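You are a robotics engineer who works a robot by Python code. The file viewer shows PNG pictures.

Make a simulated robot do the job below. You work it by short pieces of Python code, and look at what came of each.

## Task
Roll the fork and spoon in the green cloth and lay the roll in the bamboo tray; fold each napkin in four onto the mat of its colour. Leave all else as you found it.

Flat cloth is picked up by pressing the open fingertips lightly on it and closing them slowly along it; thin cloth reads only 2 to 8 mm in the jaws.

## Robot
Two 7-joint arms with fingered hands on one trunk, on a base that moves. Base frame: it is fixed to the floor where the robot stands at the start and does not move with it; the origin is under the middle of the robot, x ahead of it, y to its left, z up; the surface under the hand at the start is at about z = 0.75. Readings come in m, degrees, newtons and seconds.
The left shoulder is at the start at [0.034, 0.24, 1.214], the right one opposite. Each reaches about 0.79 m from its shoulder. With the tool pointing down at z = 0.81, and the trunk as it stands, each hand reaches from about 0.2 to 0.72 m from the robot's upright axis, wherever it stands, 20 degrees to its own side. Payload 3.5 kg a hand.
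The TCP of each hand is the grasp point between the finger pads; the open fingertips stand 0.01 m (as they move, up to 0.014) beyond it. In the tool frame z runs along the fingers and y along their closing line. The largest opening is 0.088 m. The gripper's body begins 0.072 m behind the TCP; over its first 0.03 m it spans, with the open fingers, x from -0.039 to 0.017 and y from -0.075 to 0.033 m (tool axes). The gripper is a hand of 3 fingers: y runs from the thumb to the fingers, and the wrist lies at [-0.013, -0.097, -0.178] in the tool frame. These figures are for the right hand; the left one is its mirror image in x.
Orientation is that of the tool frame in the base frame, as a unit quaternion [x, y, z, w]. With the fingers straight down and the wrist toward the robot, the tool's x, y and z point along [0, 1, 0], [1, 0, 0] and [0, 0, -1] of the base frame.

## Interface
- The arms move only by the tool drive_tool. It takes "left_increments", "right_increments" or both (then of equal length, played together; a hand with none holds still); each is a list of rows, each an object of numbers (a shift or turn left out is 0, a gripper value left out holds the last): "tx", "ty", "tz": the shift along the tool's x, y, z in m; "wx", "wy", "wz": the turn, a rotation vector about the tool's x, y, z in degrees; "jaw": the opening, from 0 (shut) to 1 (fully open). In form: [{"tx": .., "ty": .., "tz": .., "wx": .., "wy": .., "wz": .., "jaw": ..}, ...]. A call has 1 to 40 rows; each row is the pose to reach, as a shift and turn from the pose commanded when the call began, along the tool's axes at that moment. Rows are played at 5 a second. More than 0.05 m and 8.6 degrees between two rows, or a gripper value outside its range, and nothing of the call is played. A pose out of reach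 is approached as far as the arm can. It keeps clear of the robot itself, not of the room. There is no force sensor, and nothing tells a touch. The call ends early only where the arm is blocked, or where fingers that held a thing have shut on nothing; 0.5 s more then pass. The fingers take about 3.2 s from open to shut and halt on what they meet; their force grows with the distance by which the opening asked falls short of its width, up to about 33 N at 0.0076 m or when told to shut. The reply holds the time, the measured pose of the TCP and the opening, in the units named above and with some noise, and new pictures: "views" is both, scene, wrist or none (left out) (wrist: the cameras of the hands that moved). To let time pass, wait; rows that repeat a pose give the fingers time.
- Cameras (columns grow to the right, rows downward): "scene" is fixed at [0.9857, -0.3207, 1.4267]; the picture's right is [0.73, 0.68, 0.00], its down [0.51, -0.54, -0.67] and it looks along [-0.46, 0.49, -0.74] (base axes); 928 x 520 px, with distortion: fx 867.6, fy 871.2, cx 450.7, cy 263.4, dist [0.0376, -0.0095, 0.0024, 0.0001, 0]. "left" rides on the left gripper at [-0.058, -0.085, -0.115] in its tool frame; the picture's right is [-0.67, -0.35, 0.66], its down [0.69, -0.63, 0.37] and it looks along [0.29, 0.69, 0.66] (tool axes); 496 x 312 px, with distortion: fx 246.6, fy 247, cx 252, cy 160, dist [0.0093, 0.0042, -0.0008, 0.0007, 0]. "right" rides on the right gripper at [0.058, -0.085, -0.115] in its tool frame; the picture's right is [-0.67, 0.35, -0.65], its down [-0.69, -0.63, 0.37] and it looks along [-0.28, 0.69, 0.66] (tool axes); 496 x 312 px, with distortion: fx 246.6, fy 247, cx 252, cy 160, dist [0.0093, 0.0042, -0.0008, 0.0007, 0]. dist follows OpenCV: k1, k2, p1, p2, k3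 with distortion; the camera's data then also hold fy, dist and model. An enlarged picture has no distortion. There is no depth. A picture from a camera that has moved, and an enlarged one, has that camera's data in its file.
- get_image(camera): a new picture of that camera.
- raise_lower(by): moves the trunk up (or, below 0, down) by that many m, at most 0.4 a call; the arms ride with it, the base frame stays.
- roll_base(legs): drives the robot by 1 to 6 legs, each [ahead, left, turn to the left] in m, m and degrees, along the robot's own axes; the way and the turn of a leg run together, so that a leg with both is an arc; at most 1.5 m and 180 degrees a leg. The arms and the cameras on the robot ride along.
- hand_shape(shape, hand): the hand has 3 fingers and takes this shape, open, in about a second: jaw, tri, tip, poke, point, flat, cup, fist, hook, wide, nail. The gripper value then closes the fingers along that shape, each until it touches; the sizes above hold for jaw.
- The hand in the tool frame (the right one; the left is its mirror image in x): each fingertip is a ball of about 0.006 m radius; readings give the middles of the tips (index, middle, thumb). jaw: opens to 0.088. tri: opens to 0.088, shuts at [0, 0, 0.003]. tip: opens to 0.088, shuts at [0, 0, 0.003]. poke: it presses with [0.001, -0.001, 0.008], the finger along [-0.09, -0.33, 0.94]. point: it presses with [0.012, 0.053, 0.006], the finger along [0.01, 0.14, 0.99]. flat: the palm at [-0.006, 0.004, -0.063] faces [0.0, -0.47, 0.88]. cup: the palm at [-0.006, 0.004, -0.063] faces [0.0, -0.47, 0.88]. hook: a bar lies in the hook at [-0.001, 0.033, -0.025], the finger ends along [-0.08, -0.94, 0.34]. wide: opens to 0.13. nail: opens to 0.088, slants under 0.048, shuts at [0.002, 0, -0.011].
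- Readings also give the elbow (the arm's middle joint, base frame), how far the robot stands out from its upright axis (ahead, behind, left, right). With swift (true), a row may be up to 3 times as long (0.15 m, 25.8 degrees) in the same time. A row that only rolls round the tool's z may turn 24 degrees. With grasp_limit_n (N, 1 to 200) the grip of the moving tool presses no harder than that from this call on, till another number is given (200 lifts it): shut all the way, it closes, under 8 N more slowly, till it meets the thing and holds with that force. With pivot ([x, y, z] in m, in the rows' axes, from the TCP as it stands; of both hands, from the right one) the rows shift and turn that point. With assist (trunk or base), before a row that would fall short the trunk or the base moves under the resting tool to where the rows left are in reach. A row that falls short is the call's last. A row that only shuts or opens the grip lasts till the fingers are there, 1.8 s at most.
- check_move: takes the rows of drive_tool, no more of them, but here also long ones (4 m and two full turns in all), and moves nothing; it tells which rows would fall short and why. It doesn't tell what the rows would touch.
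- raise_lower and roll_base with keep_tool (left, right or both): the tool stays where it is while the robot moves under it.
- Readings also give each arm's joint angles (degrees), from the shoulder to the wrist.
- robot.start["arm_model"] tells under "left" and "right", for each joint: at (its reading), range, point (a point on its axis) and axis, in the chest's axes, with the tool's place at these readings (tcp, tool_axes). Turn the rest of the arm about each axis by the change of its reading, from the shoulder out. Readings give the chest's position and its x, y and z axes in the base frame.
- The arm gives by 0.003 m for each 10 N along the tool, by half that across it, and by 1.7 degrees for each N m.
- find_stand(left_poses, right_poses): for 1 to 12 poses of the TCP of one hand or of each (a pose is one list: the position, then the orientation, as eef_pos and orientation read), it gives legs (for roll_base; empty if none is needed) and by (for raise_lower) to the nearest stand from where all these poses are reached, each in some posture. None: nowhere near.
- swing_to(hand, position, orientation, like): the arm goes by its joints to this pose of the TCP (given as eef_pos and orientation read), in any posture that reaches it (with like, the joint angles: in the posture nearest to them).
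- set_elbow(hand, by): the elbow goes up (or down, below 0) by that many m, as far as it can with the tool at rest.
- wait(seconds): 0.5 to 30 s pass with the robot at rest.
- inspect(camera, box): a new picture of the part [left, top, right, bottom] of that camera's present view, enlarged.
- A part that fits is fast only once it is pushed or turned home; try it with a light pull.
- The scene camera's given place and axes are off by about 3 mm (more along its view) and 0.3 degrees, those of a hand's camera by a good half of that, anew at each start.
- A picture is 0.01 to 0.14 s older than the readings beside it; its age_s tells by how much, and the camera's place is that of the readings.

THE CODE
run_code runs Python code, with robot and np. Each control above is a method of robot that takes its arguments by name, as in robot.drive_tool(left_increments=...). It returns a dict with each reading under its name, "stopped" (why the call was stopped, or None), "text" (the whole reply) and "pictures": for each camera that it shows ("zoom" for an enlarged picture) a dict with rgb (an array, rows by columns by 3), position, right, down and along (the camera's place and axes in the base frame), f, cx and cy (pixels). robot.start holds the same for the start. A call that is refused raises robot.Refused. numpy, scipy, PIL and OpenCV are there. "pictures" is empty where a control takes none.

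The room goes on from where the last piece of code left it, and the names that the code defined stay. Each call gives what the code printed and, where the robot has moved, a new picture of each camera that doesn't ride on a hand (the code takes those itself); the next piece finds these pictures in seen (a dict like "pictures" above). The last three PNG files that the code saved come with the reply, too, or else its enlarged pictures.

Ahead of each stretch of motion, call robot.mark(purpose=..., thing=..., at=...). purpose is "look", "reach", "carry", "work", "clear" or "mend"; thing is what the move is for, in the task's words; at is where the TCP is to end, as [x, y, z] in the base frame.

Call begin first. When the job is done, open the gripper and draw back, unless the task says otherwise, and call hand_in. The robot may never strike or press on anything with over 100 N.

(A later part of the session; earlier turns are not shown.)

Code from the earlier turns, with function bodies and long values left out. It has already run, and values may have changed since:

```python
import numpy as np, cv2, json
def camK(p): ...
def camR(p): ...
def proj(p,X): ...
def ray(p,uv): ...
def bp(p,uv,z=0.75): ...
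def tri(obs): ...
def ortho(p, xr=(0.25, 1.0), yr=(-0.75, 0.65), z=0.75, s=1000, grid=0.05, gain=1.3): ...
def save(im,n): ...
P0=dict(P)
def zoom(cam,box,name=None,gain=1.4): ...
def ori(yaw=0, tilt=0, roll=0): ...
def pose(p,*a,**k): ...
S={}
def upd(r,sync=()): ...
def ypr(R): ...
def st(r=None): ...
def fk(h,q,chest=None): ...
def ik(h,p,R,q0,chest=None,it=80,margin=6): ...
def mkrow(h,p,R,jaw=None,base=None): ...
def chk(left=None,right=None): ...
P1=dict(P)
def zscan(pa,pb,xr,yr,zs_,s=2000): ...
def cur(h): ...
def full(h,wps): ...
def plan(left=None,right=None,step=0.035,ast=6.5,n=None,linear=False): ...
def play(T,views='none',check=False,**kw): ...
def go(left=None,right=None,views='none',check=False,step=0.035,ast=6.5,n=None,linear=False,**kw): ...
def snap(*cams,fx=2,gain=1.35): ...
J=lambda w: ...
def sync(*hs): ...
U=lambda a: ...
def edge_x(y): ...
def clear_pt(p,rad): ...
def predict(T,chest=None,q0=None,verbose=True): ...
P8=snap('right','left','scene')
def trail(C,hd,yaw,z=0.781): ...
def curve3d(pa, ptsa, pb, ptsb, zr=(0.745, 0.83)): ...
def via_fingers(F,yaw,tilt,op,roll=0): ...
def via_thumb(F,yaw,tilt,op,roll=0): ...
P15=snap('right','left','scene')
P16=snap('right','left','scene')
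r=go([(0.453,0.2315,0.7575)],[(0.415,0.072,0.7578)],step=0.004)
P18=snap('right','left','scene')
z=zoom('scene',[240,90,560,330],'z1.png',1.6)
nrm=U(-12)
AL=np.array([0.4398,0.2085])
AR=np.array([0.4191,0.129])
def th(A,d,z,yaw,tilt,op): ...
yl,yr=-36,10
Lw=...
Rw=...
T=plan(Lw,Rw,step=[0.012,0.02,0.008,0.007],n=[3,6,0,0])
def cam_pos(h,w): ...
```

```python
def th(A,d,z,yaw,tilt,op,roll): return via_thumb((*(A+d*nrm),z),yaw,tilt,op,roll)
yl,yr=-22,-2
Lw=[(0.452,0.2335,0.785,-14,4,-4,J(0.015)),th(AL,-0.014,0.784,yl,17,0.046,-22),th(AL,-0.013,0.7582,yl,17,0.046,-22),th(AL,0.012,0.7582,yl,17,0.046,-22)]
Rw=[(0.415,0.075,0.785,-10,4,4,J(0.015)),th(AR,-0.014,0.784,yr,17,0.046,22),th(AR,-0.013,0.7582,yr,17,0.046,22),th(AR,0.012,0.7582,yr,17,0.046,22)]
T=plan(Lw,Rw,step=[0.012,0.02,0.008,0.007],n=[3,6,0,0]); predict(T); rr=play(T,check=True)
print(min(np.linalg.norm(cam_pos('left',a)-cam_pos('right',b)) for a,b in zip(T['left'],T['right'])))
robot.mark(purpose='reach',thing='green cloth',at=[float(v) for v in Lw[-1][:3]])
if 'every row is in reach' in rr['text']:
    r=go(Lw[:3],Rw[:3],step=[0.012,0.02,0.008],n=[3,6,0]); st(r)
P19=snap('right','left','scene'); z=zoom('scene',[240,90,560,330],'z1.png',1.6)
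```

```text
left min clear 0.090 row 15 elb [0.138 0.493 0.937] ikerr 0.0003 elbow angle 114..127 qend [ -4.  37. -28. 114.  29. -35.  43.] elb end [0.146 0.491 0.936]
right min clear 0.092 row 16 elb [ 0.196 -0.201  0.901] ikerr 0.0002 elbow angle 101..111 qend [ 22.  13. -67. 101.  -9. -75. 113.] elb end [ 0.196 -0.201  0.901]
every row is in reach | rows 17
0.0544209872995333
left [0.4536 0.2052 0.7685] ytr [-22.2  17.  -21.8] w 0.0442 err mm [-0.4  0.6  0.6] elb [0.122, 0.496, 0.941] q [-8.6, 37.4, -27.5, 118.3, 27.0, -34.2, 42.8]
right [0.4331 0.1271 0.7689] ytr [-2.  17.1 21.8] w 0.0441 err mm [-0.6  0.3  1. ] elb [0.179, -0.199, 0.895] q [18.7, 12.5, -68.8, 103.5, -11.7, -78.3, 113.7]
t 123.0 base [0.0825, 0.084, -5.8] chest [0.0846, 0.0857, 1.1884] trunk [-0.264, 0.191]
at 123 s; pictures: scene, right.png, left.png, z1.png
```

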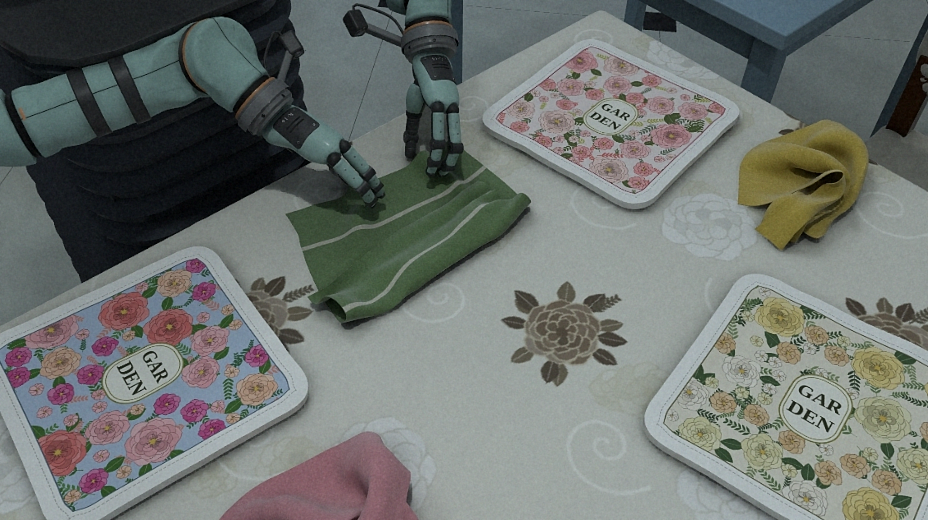

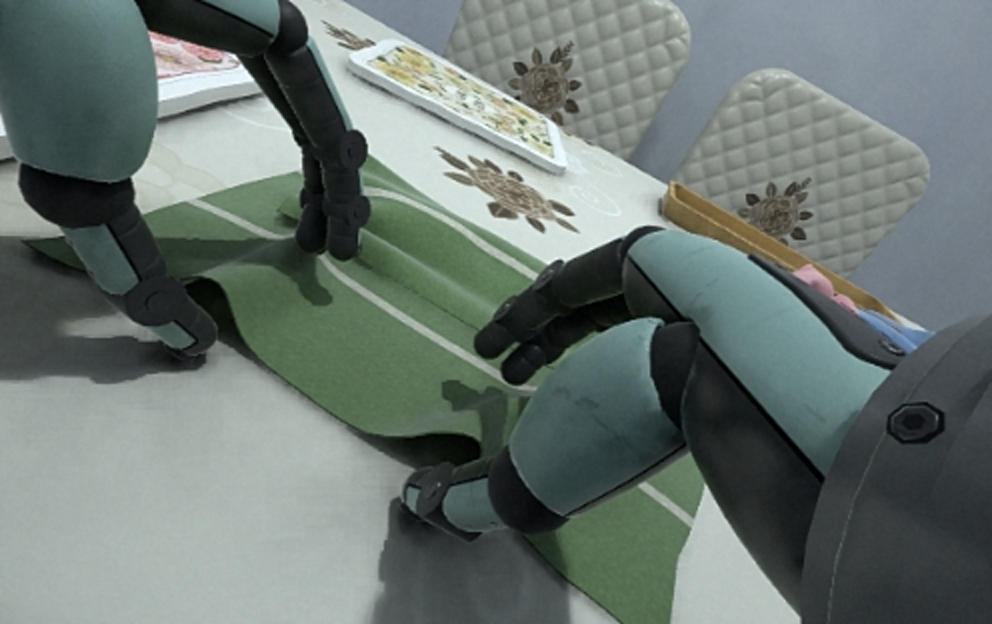

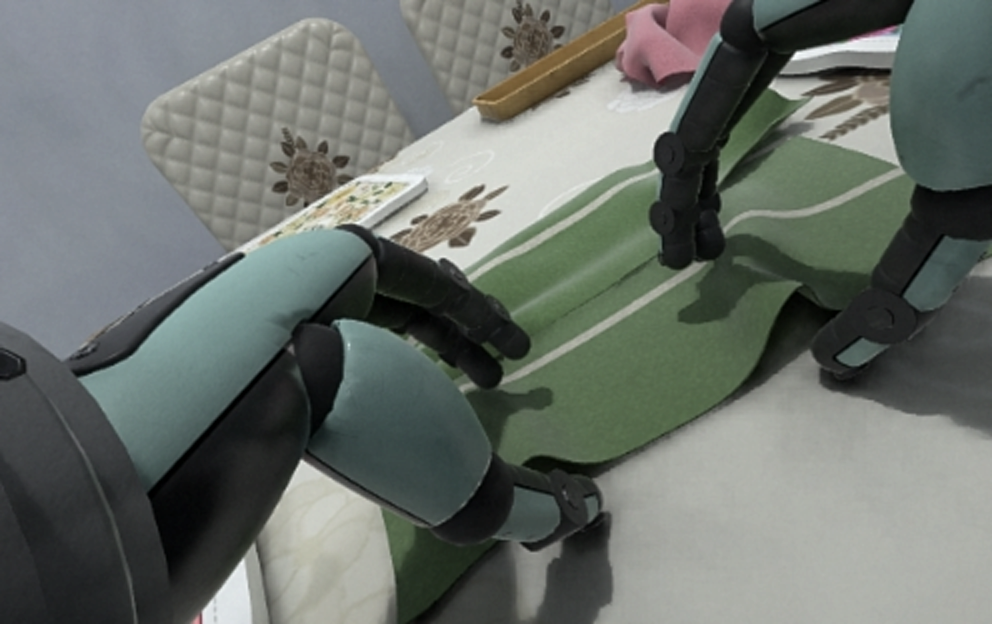

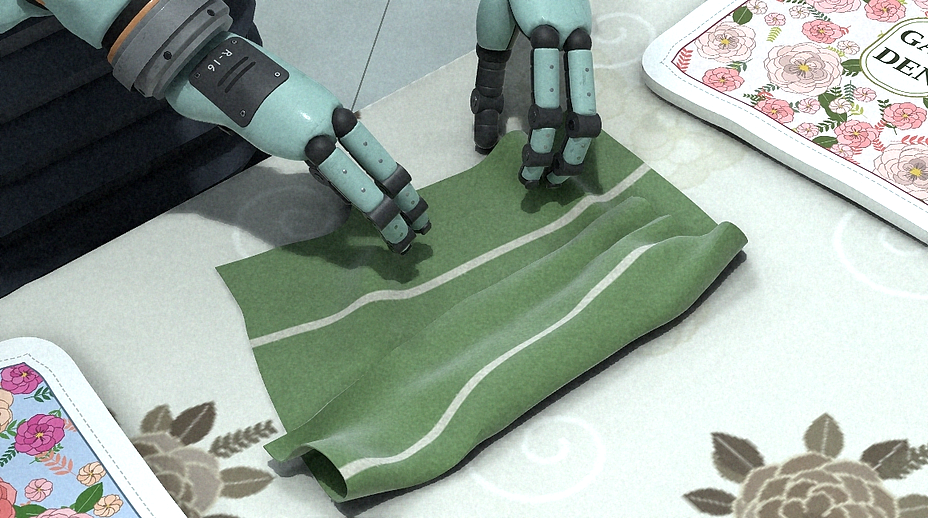

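```python
a=tri([(P19['right'],(104,140)),(z,(513,131))]); b=tri([(P19['right'],(234,218)),(P19['left'],(401,142.5))]); print(a,b)
AL=a[0][:2]+[0,-0.001]; AR=b[0][:2]+[0,0.002]
e=U(78)
Lw=[th(AL,-0.006,0.7578,yl,17,0.046,-22),th(AL,0.014,0.758,yl,17,0.046,-22)]
Rw=[th(AR,-0.006,0.7578,yr,17,0.046,22),th(AR,0.014,0.758,yr,17,0.046,22)]
r=go(Lw,Rw,step=0.006); st(r)
P19=snap('right','left','scene'); z=zoom('scene',[240,90,560,330],'z1.png',1.6)
```

```text
(array([0.4382, 0.2162, 0.7684]), [0.03461969923470083, 0.035130354985092815]) (array([0.4155, 0.131 , 0.7745]), [0.14733144943995197, 0.14934292579111413])
left [0.4775 0.2065 0.7687] ytr [-22.   16.8 -21.9] w 0.0479 err mm [-1.3  0.8  1. ] elb [0.146, 0.497, 0.941] q [-4.1, 38.3, -27.9, 115.2, 30.0, -34.7, 43.3]
right [0.4548 0.1259 0.7691] ytr [-2.  16.8 21.9] w 0.048 err mm [-1.7  0.7  1.4] elb [0.197, -0.199, 0.9] q [21.9, 12.4, -67.4, 101.1, -8.9, -76.8, 113.4]
t 124.7 base [0.0825, 0.0841, -5.8] chest [0.0839, 0.0858, 1.1882] trunk [-0.264, 0.191]
at 125 s; pictures: scene, right.png, left.png, z1.png
```

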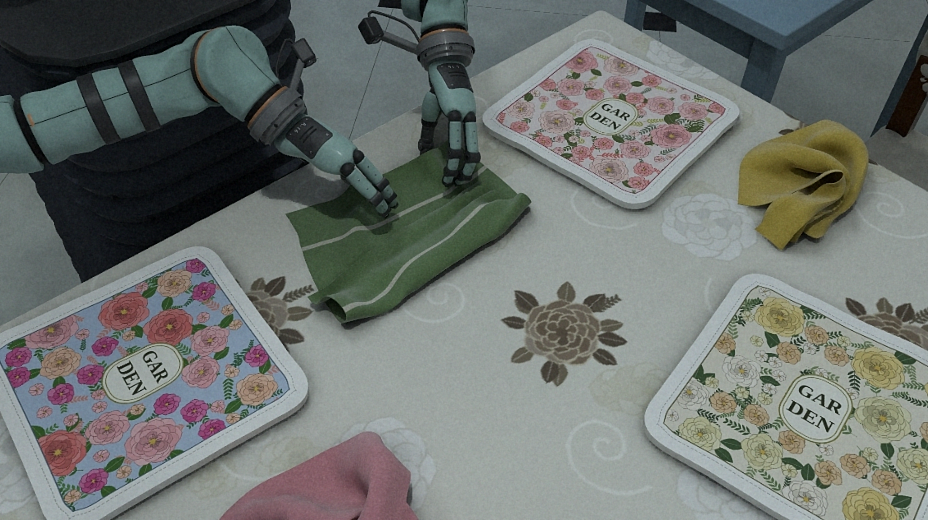

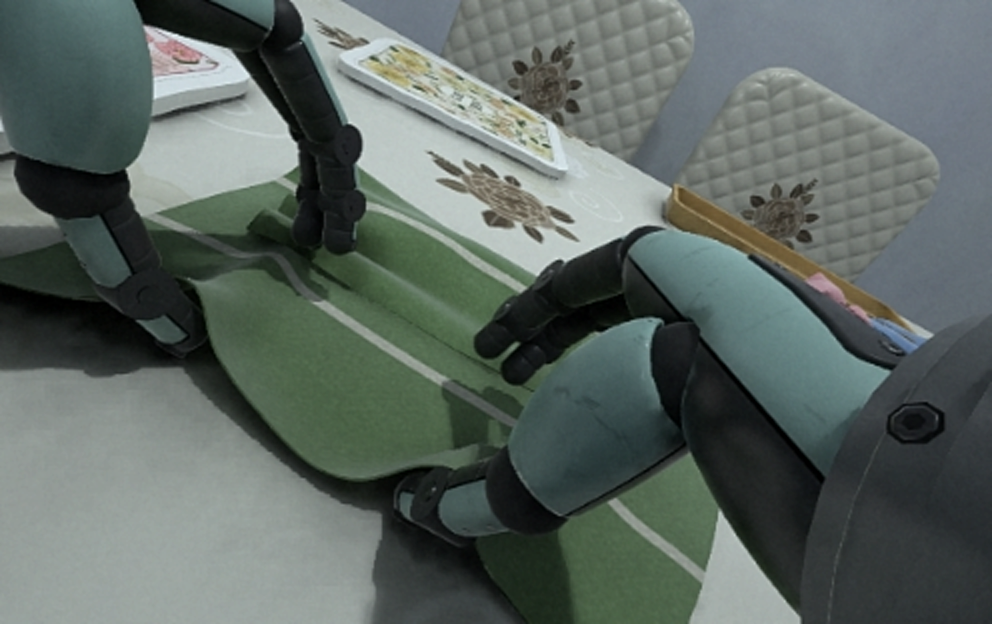

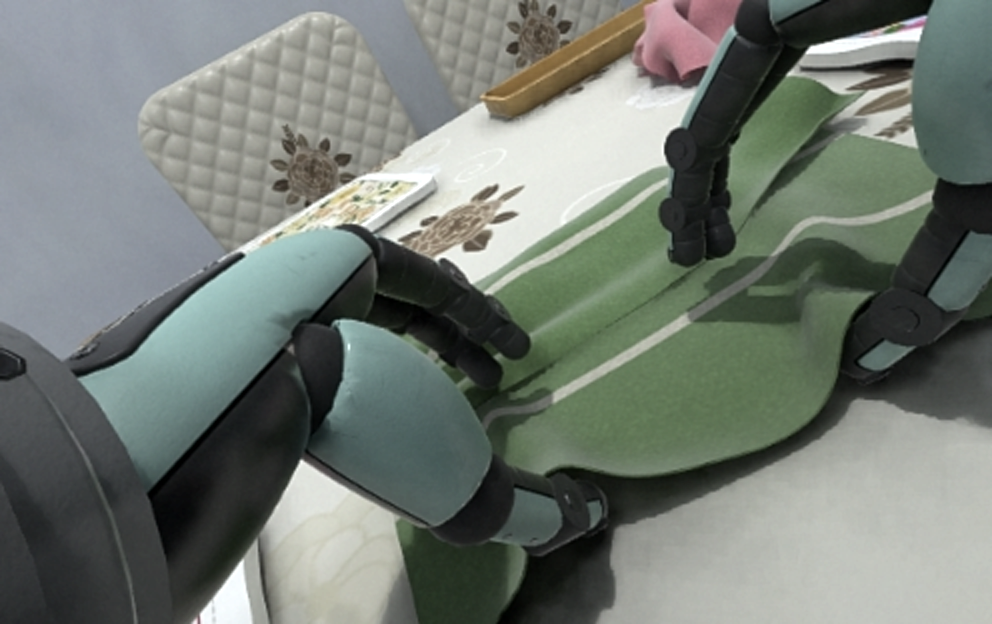

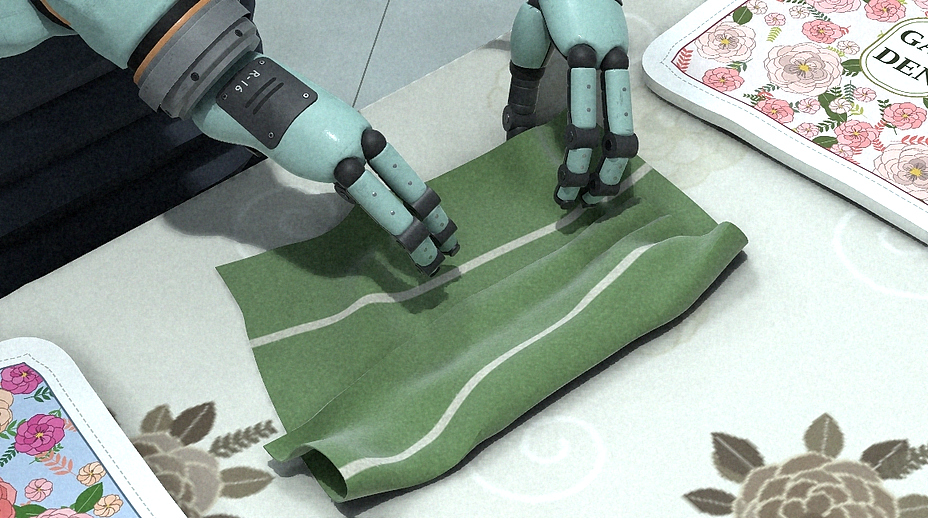

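```python
Lw=[th(AL+0.006*e,0.020,0.7595,-20,17,0.042,-20),th(AL+0.024*e,0.022,0.761,-12,17,0.026,-6)]
Rw=[th(AR-0.012*e,0.020,0.7595,-4,17,0.042,20),th(AR-0.055*e,0.022,0.761,-12,17,0.026,6)]
T=plan(Lw,Rw,step=0.008,ast=4); rr=play(T,check=True)
if 'every row is in reach' in rr['text']: r=play(T); st(r)
P19=snap('right','left','scene'); z=zoom('scene',[240,90,560,330],'z1.png',1.6)
```

```text
every row is in reach | rows 8
left [0.4828 0.2317 0.7678] ytr [-12.4  17.4  -6.2] w 0.0269 err mm [ 0.5  0.5 -0.7] elb [0.101, 0.44, 0.912] q [-10.6, 24.5, -22.2, 119.9, 9.5, -50.3, 45.3]
right [0.4425 0.0694 0.7687] ytr [-12.   16.9   5.7] w 0.0248 err mm [-0.4 -0.7  0.2] elb [0.163, -0.182, 0.89] q [15.2, 9.0, -63.5, 104.1, -9.1, -97.6, 108.1]
t 127.0 base [0.0825, 0.084, -5.8] chest [0.0856, 0.0857, 1.188] trunk [-0.264, 0.191]
at 127 s; pictures: scene, right.png, left.png, z1.png
```

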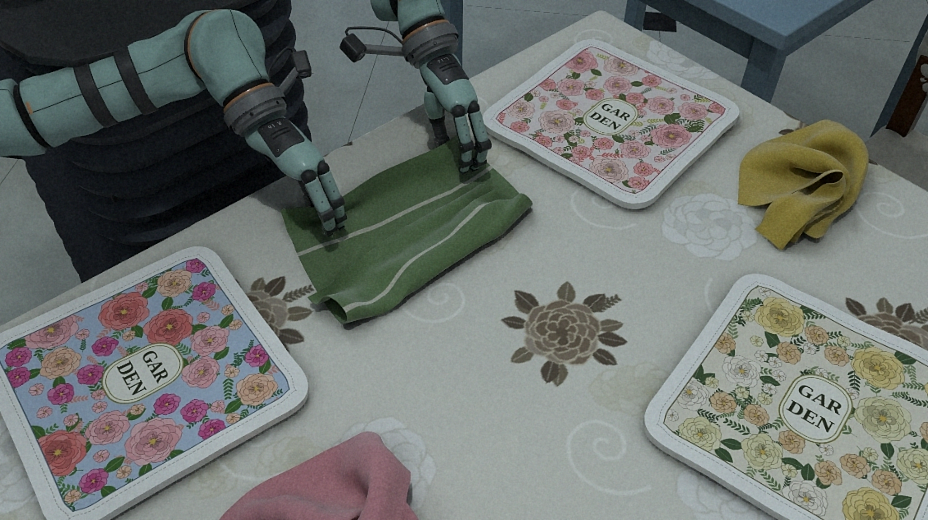

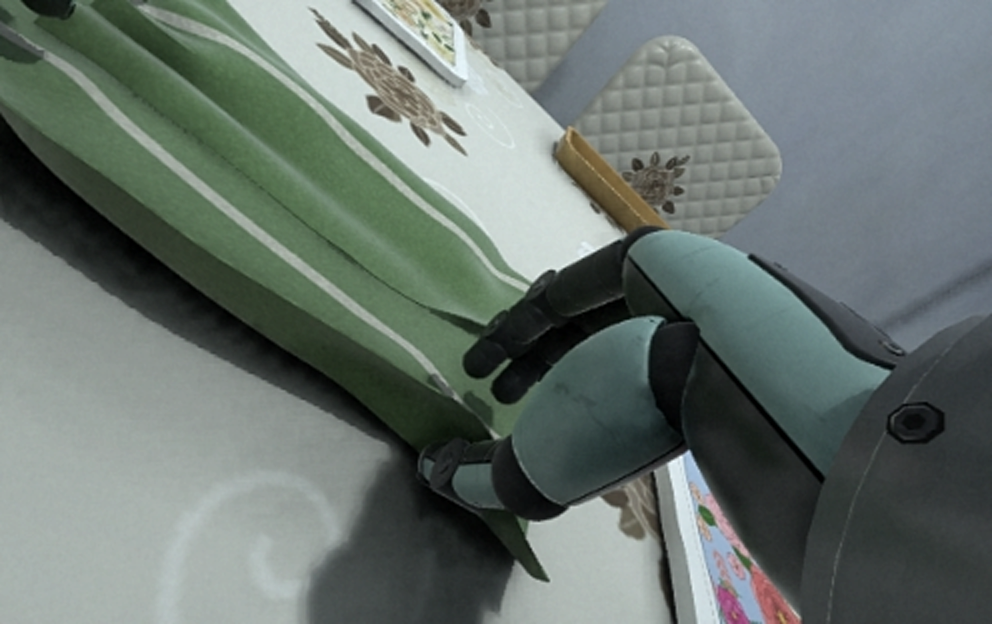

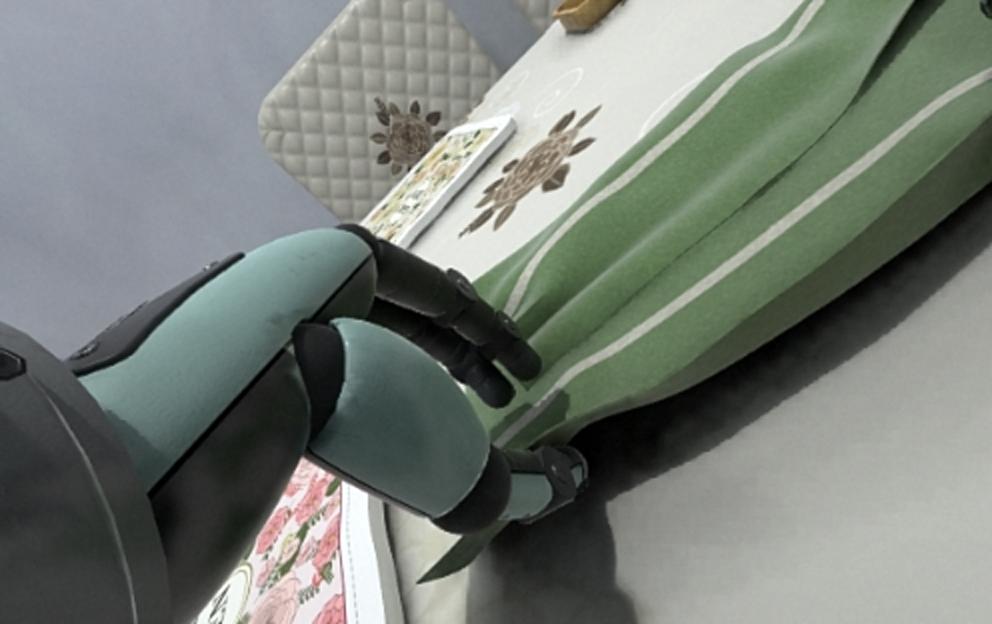

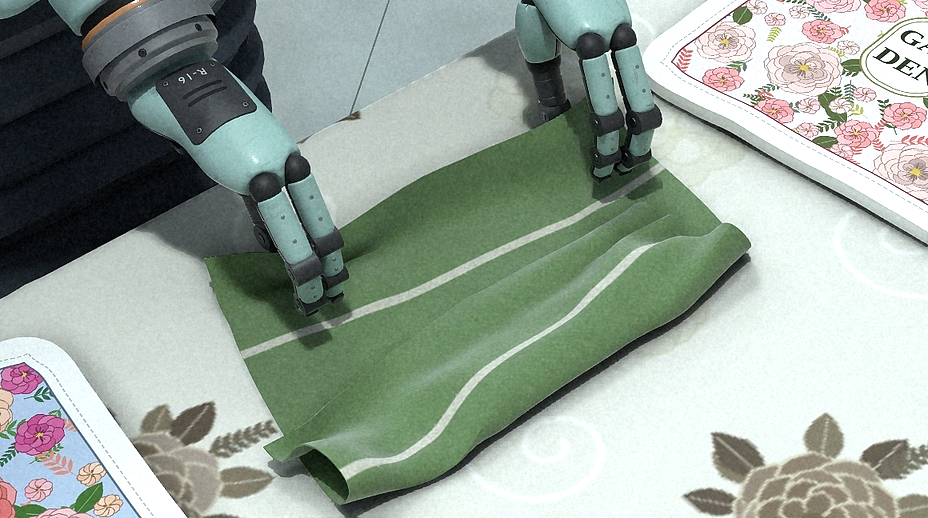

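```python
robot.mark(purpose='work',thing='green cloth',at=[0.53,0.22,0.85])
Lw=[th(AL+0.024*e,0.024,0.7585,-12,8,0.012,-3),th(AL+0.024*e,0.025,0.758,-12,8,0.0,-3)]
Rw=[th(AR-0.055*e,0.024,0.7585,-12,8,0.012,3),th(AR-0.055*e,0.025,0.758,-12,8,0.0,3)]
r=go(Lw,Rw,n=[4,4],linear=True); st(r)
if min(S['left_gripper_width'],S['right_gripper_width'])>0.001:
    Lw=[(0.485,0.232,0.795,-10,5,0),(0.515,0.226,0.825,-8,0,0)]
    Rw=[(0.447,0.062,0.80,-10,5,0),(0.485,0.052,0.84,-6,0,0)]
    r=go(Lw,Rw,step=0.012); st(r)
P20=snap('right','left','scene'); z=zoom('scene',[260,110,580,350],'z1.png',1.6)
```

```text
left [0.4739 0.2327 0.7607] ytr [-12.    8.5  -2.9] w 0.0083 err mm [ 0.4  0.3 -0.2] elb [0.12, 0.438, 0.909] q [-7.1, 24.5, -23.3, 120.8, 17.3, -65.8, 47.0]
right [0.4345 0.0719 0.7605] ytr [-11.8   8.3   2.7] w 0.0088 err mm [ 0.2 -0.7 -0.4] elb [0.164, -0.169, 0.889] q [14.9, 6.2, -59.7, 103.7, 0.6, -101.9, 102.2]
t 129.2 base [0.0825, 0.084, -5.8] chest [0.0854, 0.0855, 1.1883] trunk [-0.264, 0.191]
left [0.5146 0.2253 0.8253] ytr [-8.2  0.4  0.3] w 0.0 err mm [-0.4 -0.7  0.3] elb [0.189, 0.385, 0.892] q [6.2, 15.1, -16.1, 123.5, 33.1, -100.9, 52.3]
right [0.4848 0.0536 0.8401] ytr [-6.  -0.   0.2] w 0.0041 err mm [-0.2  1.6  0.1] elb [0.205, -0.138, 0.9] q [21.5, -0.5, -42.1, 109.6, 21.8, -117.2, 83.6]
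t 131.9 base [0.0825, 0.084, -5.8] chest [0.0867, 0.0853, 1.1876] trunk [-0.264, 0.191]
at 132 s; pictures: scene, right.png, left.png, z1.png
```

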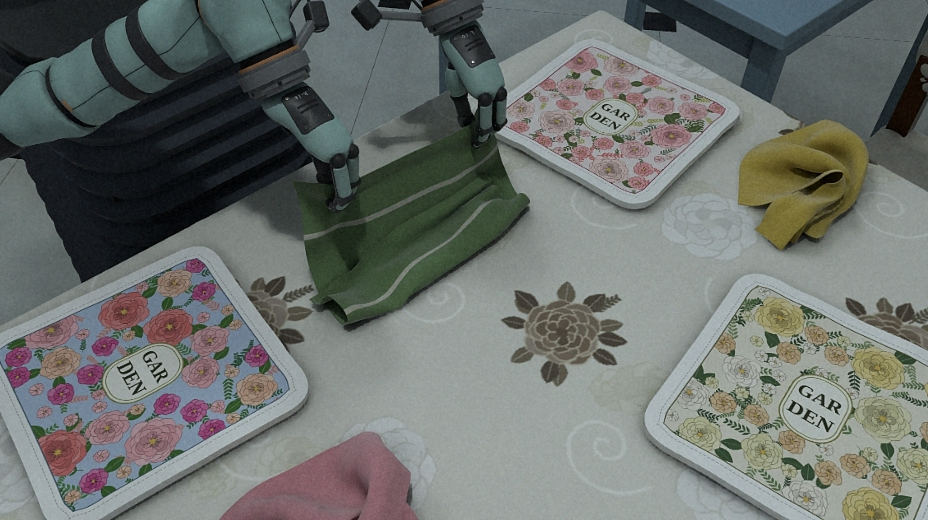

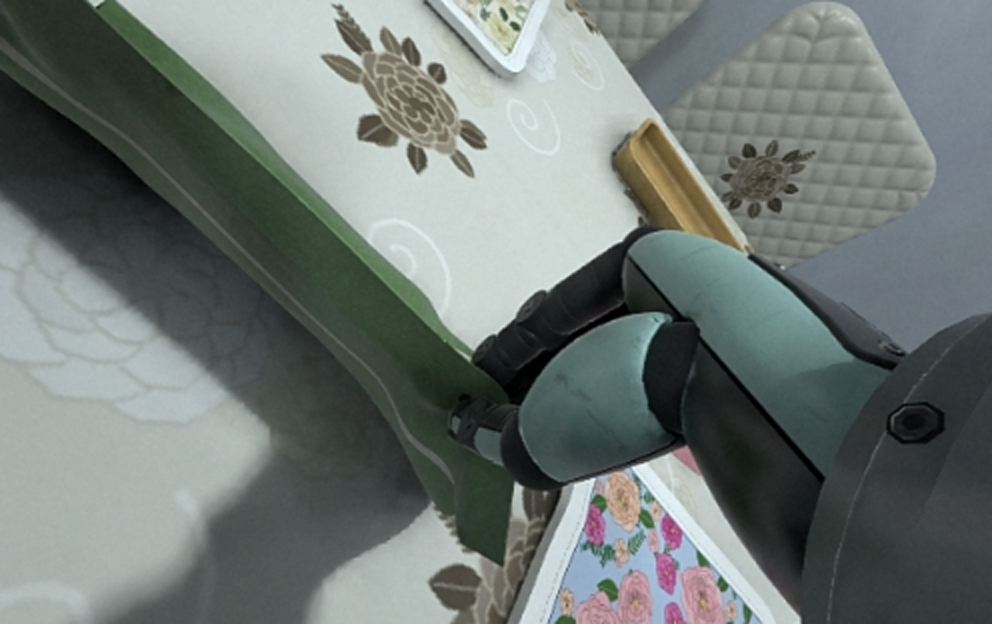

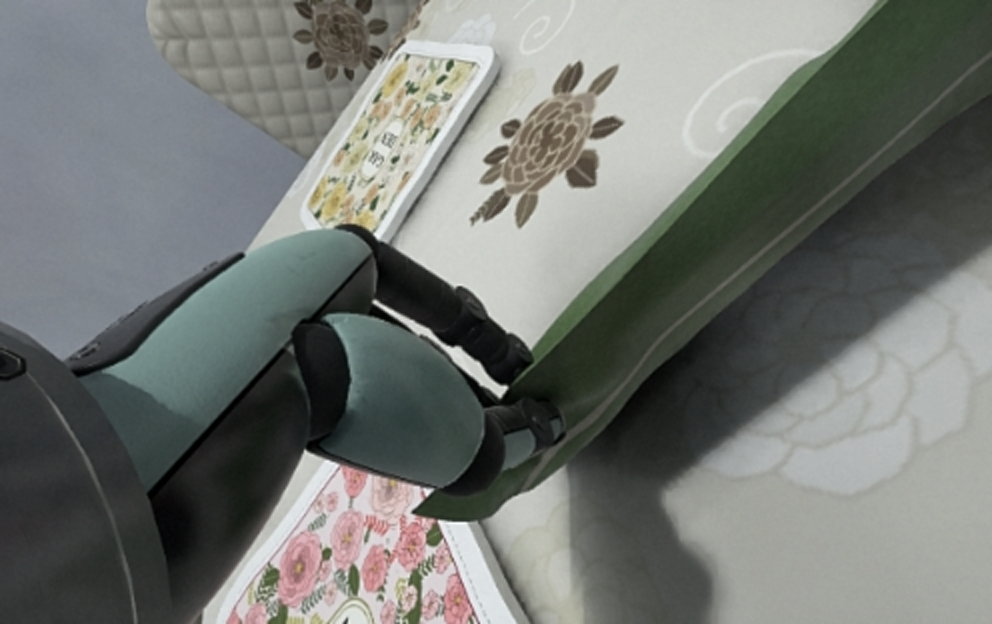

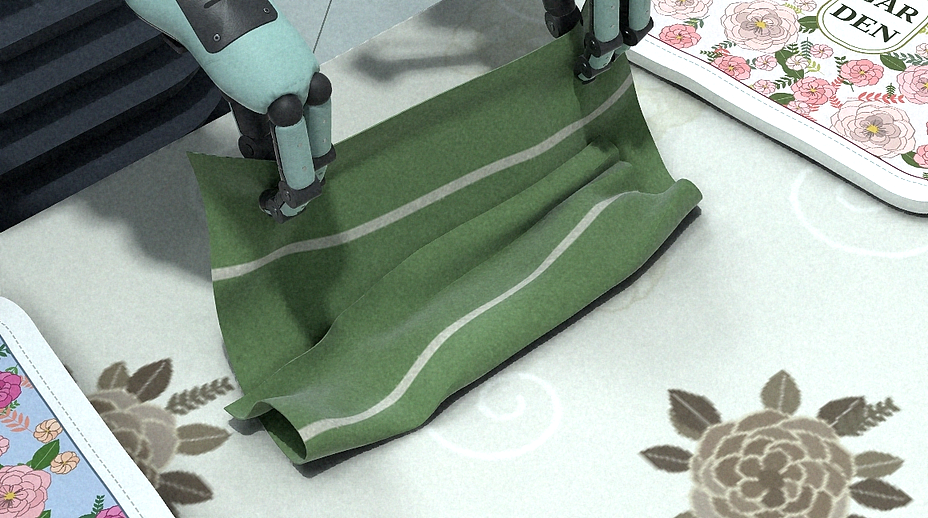

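```python
Lw=[(0.545,0.214,0.852,-6,-4,0),(0.578,0.208,0.842,-5,-14,0)]
Rw=[(0.522,0.038,0.864,-4,-4,0),(0.562,0.032,0.852,-4,-14,0)]
T=plan(Lw,Rw,step=0.010,ast=4); rr=play(T,check=True)
if 'every row is in reach' in rr['text']: r=play(T); st(r)
P20=snap('right','left','scene'); z=zoom('scene',[300,150,600,370],'z1.png',1.6)
```

```text
every row is in reach | rows 10
left [0.5772 0.2071 0.8424] ytr [ -5.3 -13.7   0.2] w 0.0 err mm [-0.8 -0.9  0.4] elb [0.296, 0.35, 0.919] q [26.7, 12.5, -12.0, 104.5, 51.6, -122.8, 64.7]
right [0.561  0.0335 0.8521] ytr [ -3.8 -14.   -0.1] w 0.0041 err mm [-1.   1.5  0.1] elb [0.315, -0.171, 0.964] q [44.4, 7.4, -36.9, 90.3, 54.8, -120.6, 89.0]
t 134.6 base [0.0825, 0.084, -5.8] chest [0.0873, 0.0851, 1.188] trunk [-0.264, 0.191]
at 135 s; pictures: scene, right.png, left.png, z1.png
```

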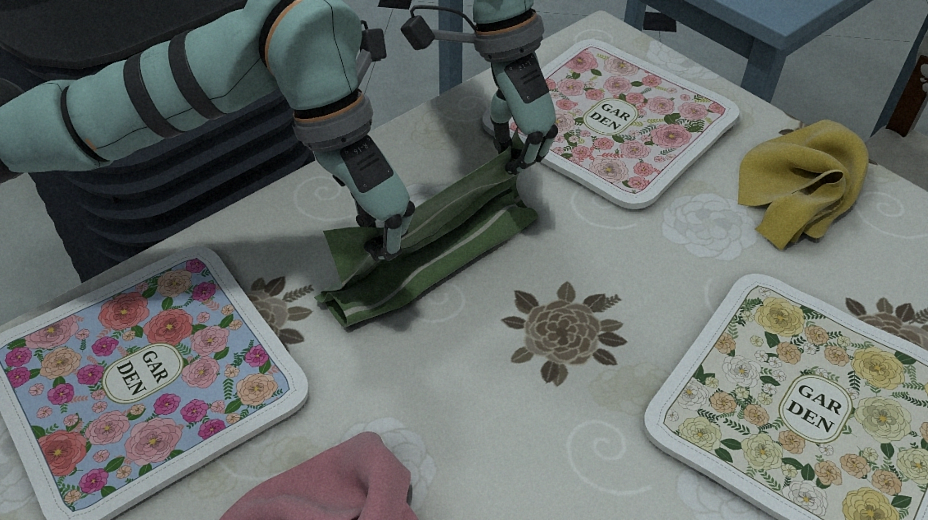

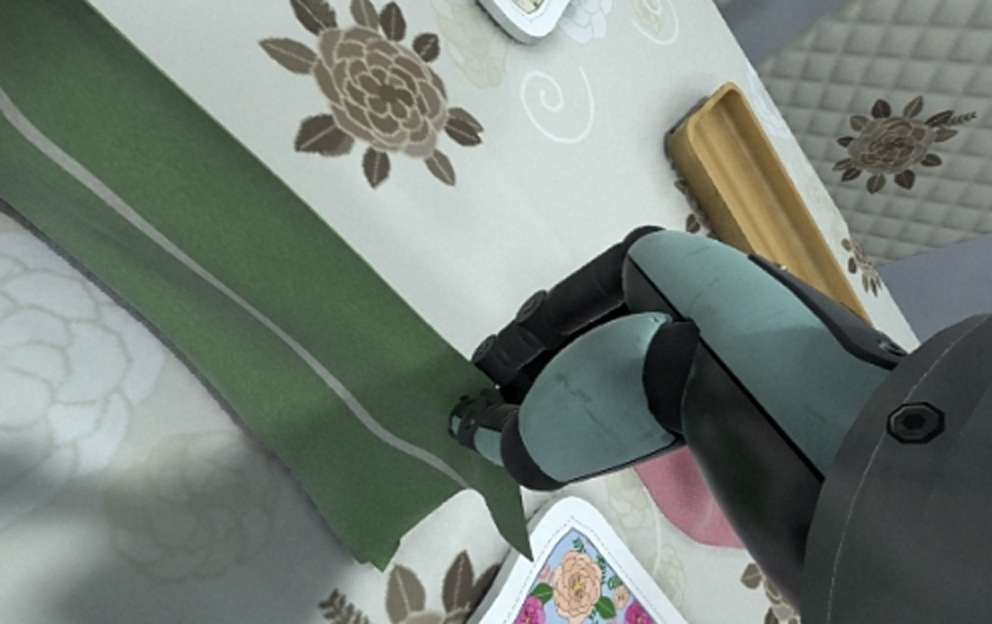

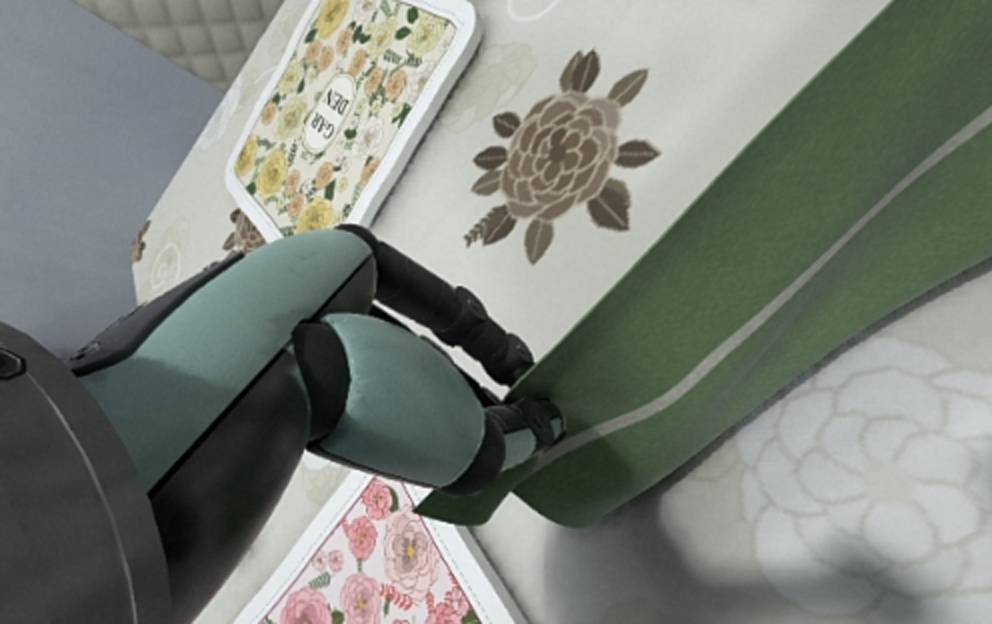

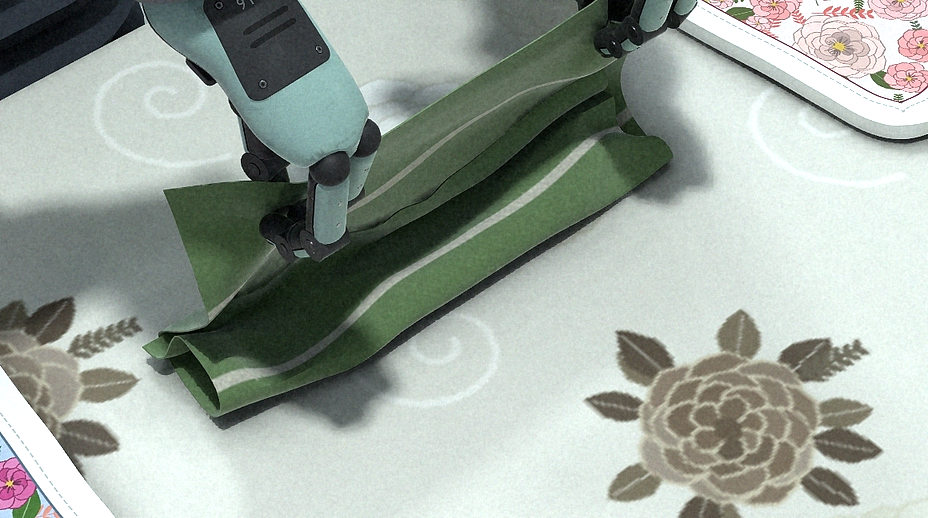

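```python
Lw=[(0.612,0.206,0.808,-5,-24,0),(0.626,0.205,0.773,-5,-30,0)]
Rw=[(0.605,0.029,0.812,-4,-24,0),(0.622,0.028,0.773,-4,-30,0)]
L2=[(0.632,0.205,0.775,-5,-30,0,J(0.016)),(0.660,0.203,0.780,-5,-26,0,J(0.02))]
R2=[(0.628,0.028,0.775,-4,-30,0,J(0.016)),(0.656,0.026,0.780,-4,-26,0,J(0.02))]
T=plan(Lw+L2,Rw+R2,step=0.010,ast=4); predict(T); rr=play(T,check=True)
r=go(Lw,Rw,step=0.010,ast=4); st(r)
P21=snap('right','left','scene'); z=zoom('scene',[300,150,600,370],'z1.png',1.6)
```

```text
left min clear 0.117 row 0 elb [0.307 0.347 0.924] ikerr 0.0003 elbow angle 59..100 qend [  47.   13.  -13.   59.   51. -103.   51.] elb end [0.384 0.321 0.981]
right min clear 0.154 row 0 elb [ 0.324 -0.169  0.97 ] ikerr 0.0014 elbow angle 11..85 qend [ 75.  -6. -37.  11.  58. -74.  49.] elb end [ 0.39  -0.069  1.088]
every row is in reach | rows 15
left [0.6264 0.2036 0.7735] ytr [ -5.1 -29.8   0.2] w 0.0 err mm [ 0.4 -1.4  0.5] elb [0.363, 0.324, 0.963] q [41.7, 11.7, -11.8, 67.1, 53.4, -112.1, 55.4]
right [0.623  0.0304 0.7732] ytr [ -3.6 -30.1   0.1] w 0.0041 err mm [1.  2.4 0.2] elb [0.376, -0.114, 1.042] q [64.7, 0.7, -40.8, 35.8, 63.0, -90.4, 62.9]
t 137.2 base [0.0825, 0.084, -5.8] chest [0.0886, 0.0853, 1.188] trunk [-0.264, 0.191]
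at 137 s; pictures: scene, right.png, left.png, z1.png
```

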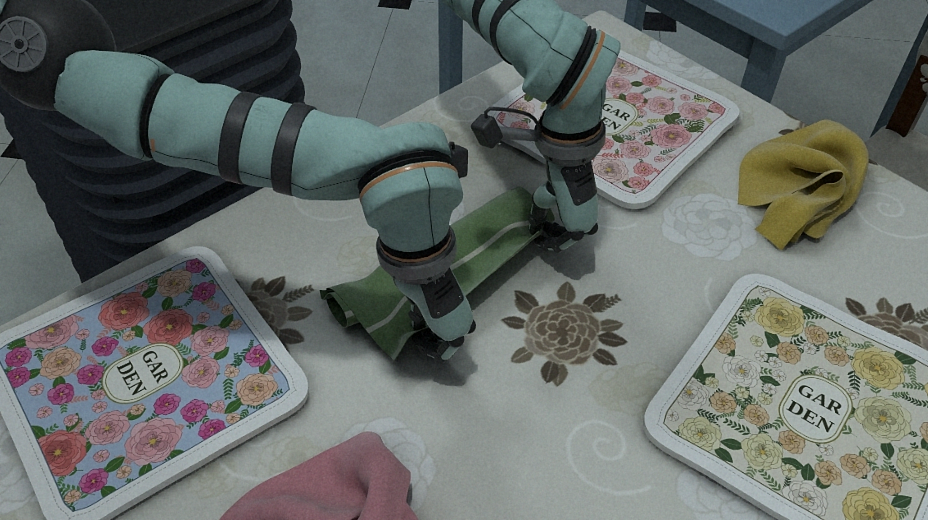

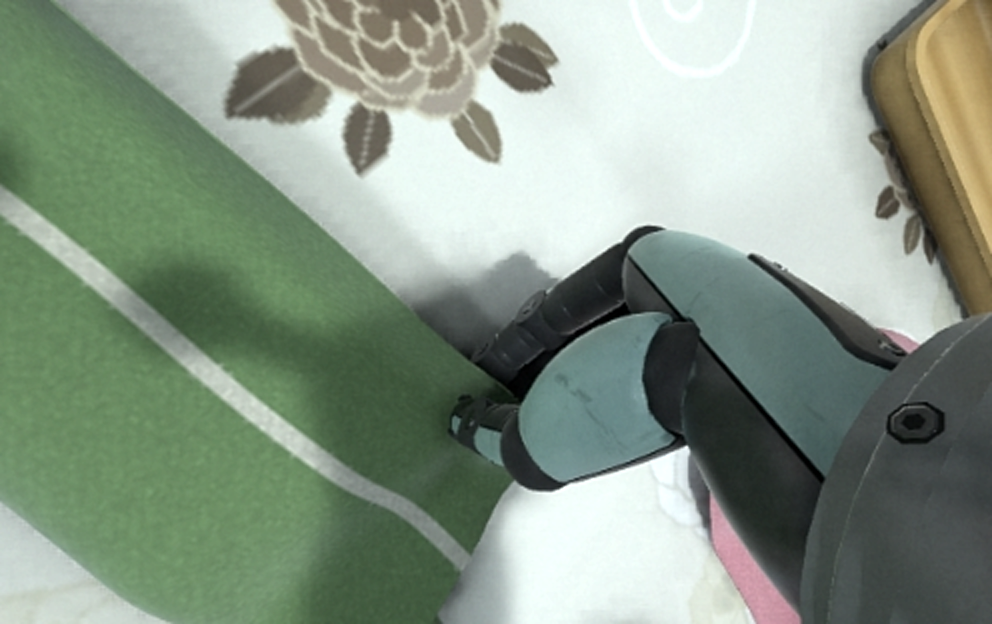

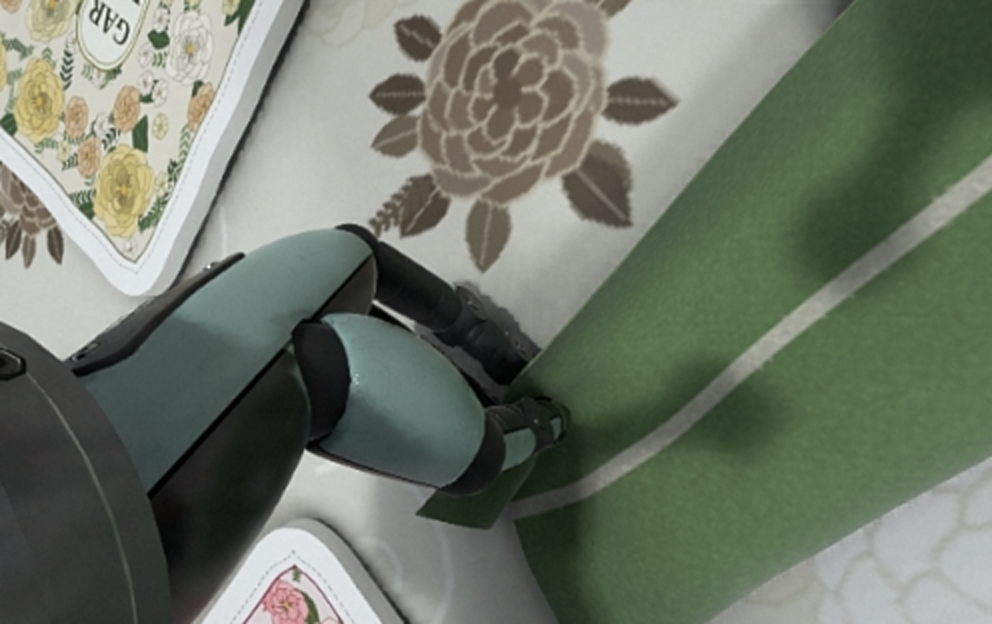

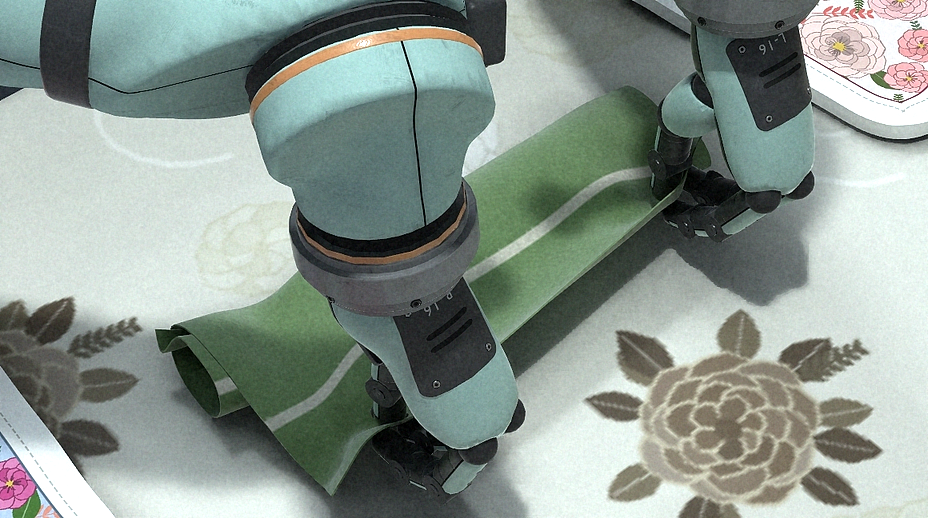

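```python
robot.mark(purpose='clear',thing='green cloth',at=[0.60,0.19,0.83])
L2=[(0.632,0.205,0.774,-5,-26,0,J(0.016)),(0.660,0.203,0.776,-5,-14,0,J(0.022)),(0.655,0.20,0.805,-5,-4,0,J(0.035)),(0.60,0.195,0.83,-6,12,0,J(0.06))]
R2=[(0.628,0.028,0.774,-4,-26,0,J(0.016)),(0.655,0.026,0.776,-4,-14,0,J(0.022)),(0.65,0.026,0.805,-4,-4,0,J(0.035)),(0.59,0.025,0.83,0,12,0,J(0.06))]
T=plan(L2,R2,step=[0.01,0.01,0.015,0.025],ast=5,n=[4,0,0,0]); predict(T); rr=play(T,check=True)
if 'every row is in reach' in rr['text']: r=play(T); st(r)
P22=snap('right','left','scene'); z=zoom('scene',[300,150,600,370],'z1.png',1.6)
```

```text
left min clear 0.120 row 10 elb [0.296 0.376 0.922] ikerr 0.0001 elbow angle 67..110 qend [ 17.  19. -23. 110.  20. -82.  58.] elb end [0.252 0.392 0.908]
right min clear 0.148 row 12 elb [ 0.305 -0.23   0.964] ikerr 0.0002 elbow angle 36..97 qend [ 43.  20. -55.  97.  24. -89.  90.] elb end [ 0.305 -0.23   0.964]
every row is in reach | rows 13
left [0.5992 0.1949 0.8305] ytr [-6.  12.1  0.1] w 0.0579 err mm [-0.8 -0.1  0.5] elb [0.25, 0.392, 0.908] q [17.2, 19.4, -23.1, 110.2, 20.1, -82.8, 58.3]
right [0.5893 0.0255 0.8302] ytr [-0.  12.2 -0.2] w 0.0583 err mm [-0.7  0.5  0.2] elb [0.301, -0.229, 0.962] q [42.4, 19.4, -54.7, 96.9, 24.0, -89.5, 90.2]
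t 141.0 base [0.0825, 0.084, -5.8] chest [0.0869, 0.085, 1.1876] trunk [-0.264, 0.191]
at 141 s; pictures: scene, right.png, left.png, z1.png
```

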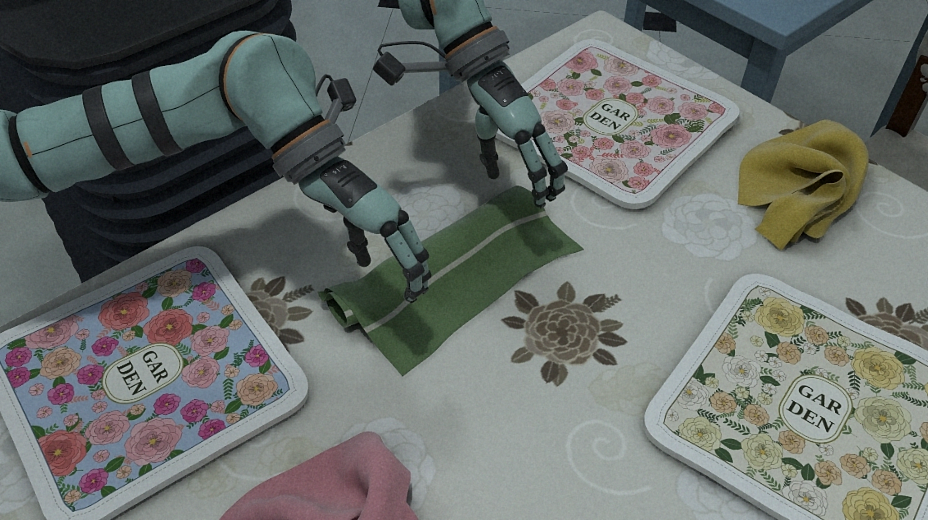

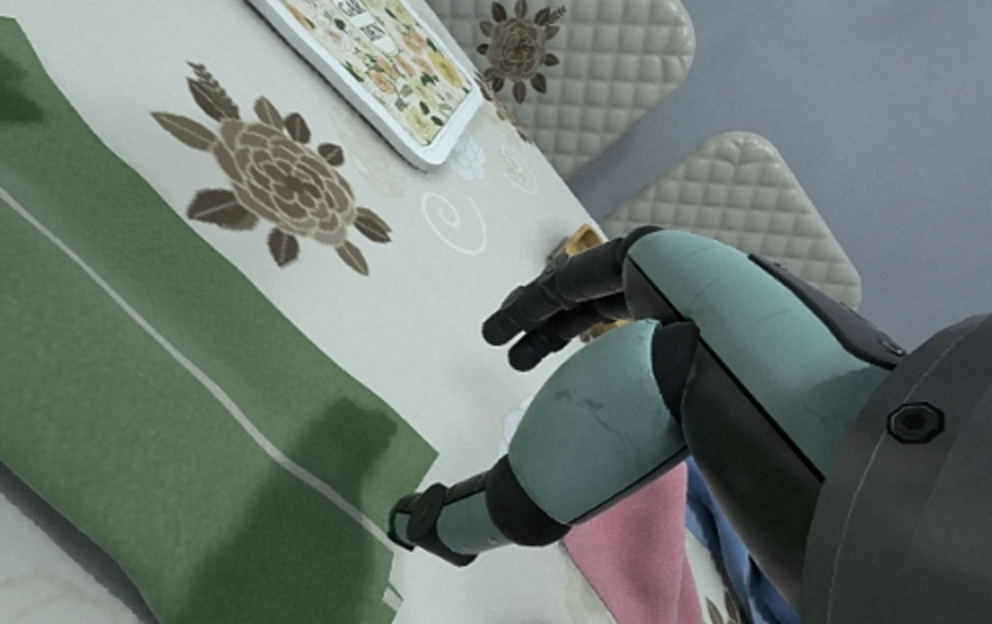

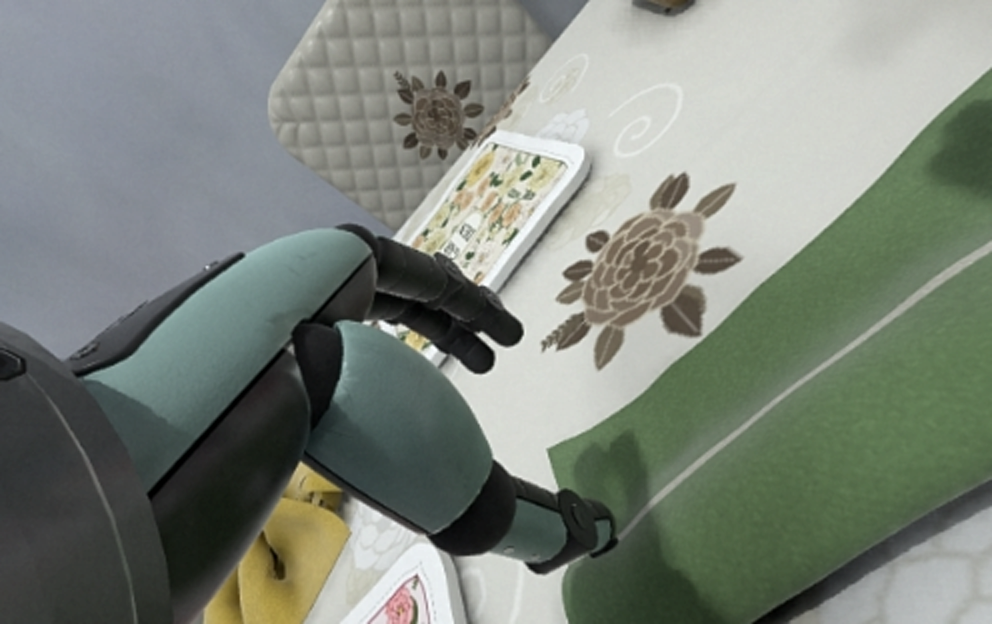

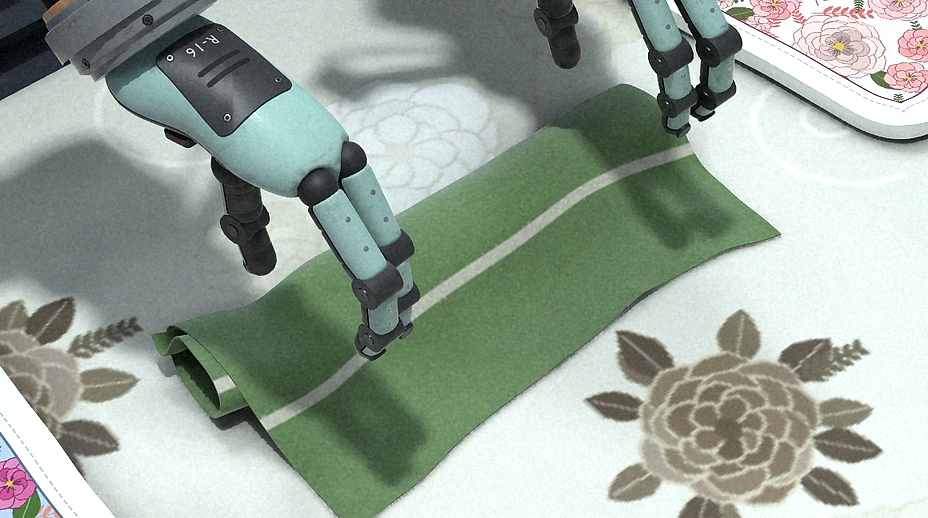

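```python
def up(p,box,f,name=None,gain=1.4):
    l,t,r_,b=box; im=cv2.resize(p['rgb'][t:b,l:r_],None,fx=f,fy=f,interpolation=cv2.INTER_CUBIC); im=np.clip(im*gain,0,255).astype(np.uint8)
    if name: save(im,name)
    return im
views=[P0['right'],P1['right'],P15['left'],P20['right'],P8['right'],P16['left']]
ims=[ortho(p,(0.80,1.04),(-0.40,0.04),0.775,1400,0.02) for p in views]
save(np.vstack([np.hstack(ims[:3]),np.hstack(ims[3:])]),'o.png')
save(np.hstack([ortho(P22[c],(0.48,0.68),(-0.05,0.28),0.765,1800,0.02) for c in('scene','left','right')]),'o2.png')
```

```text
at 141 s; pictures: o.png, o2.png
```

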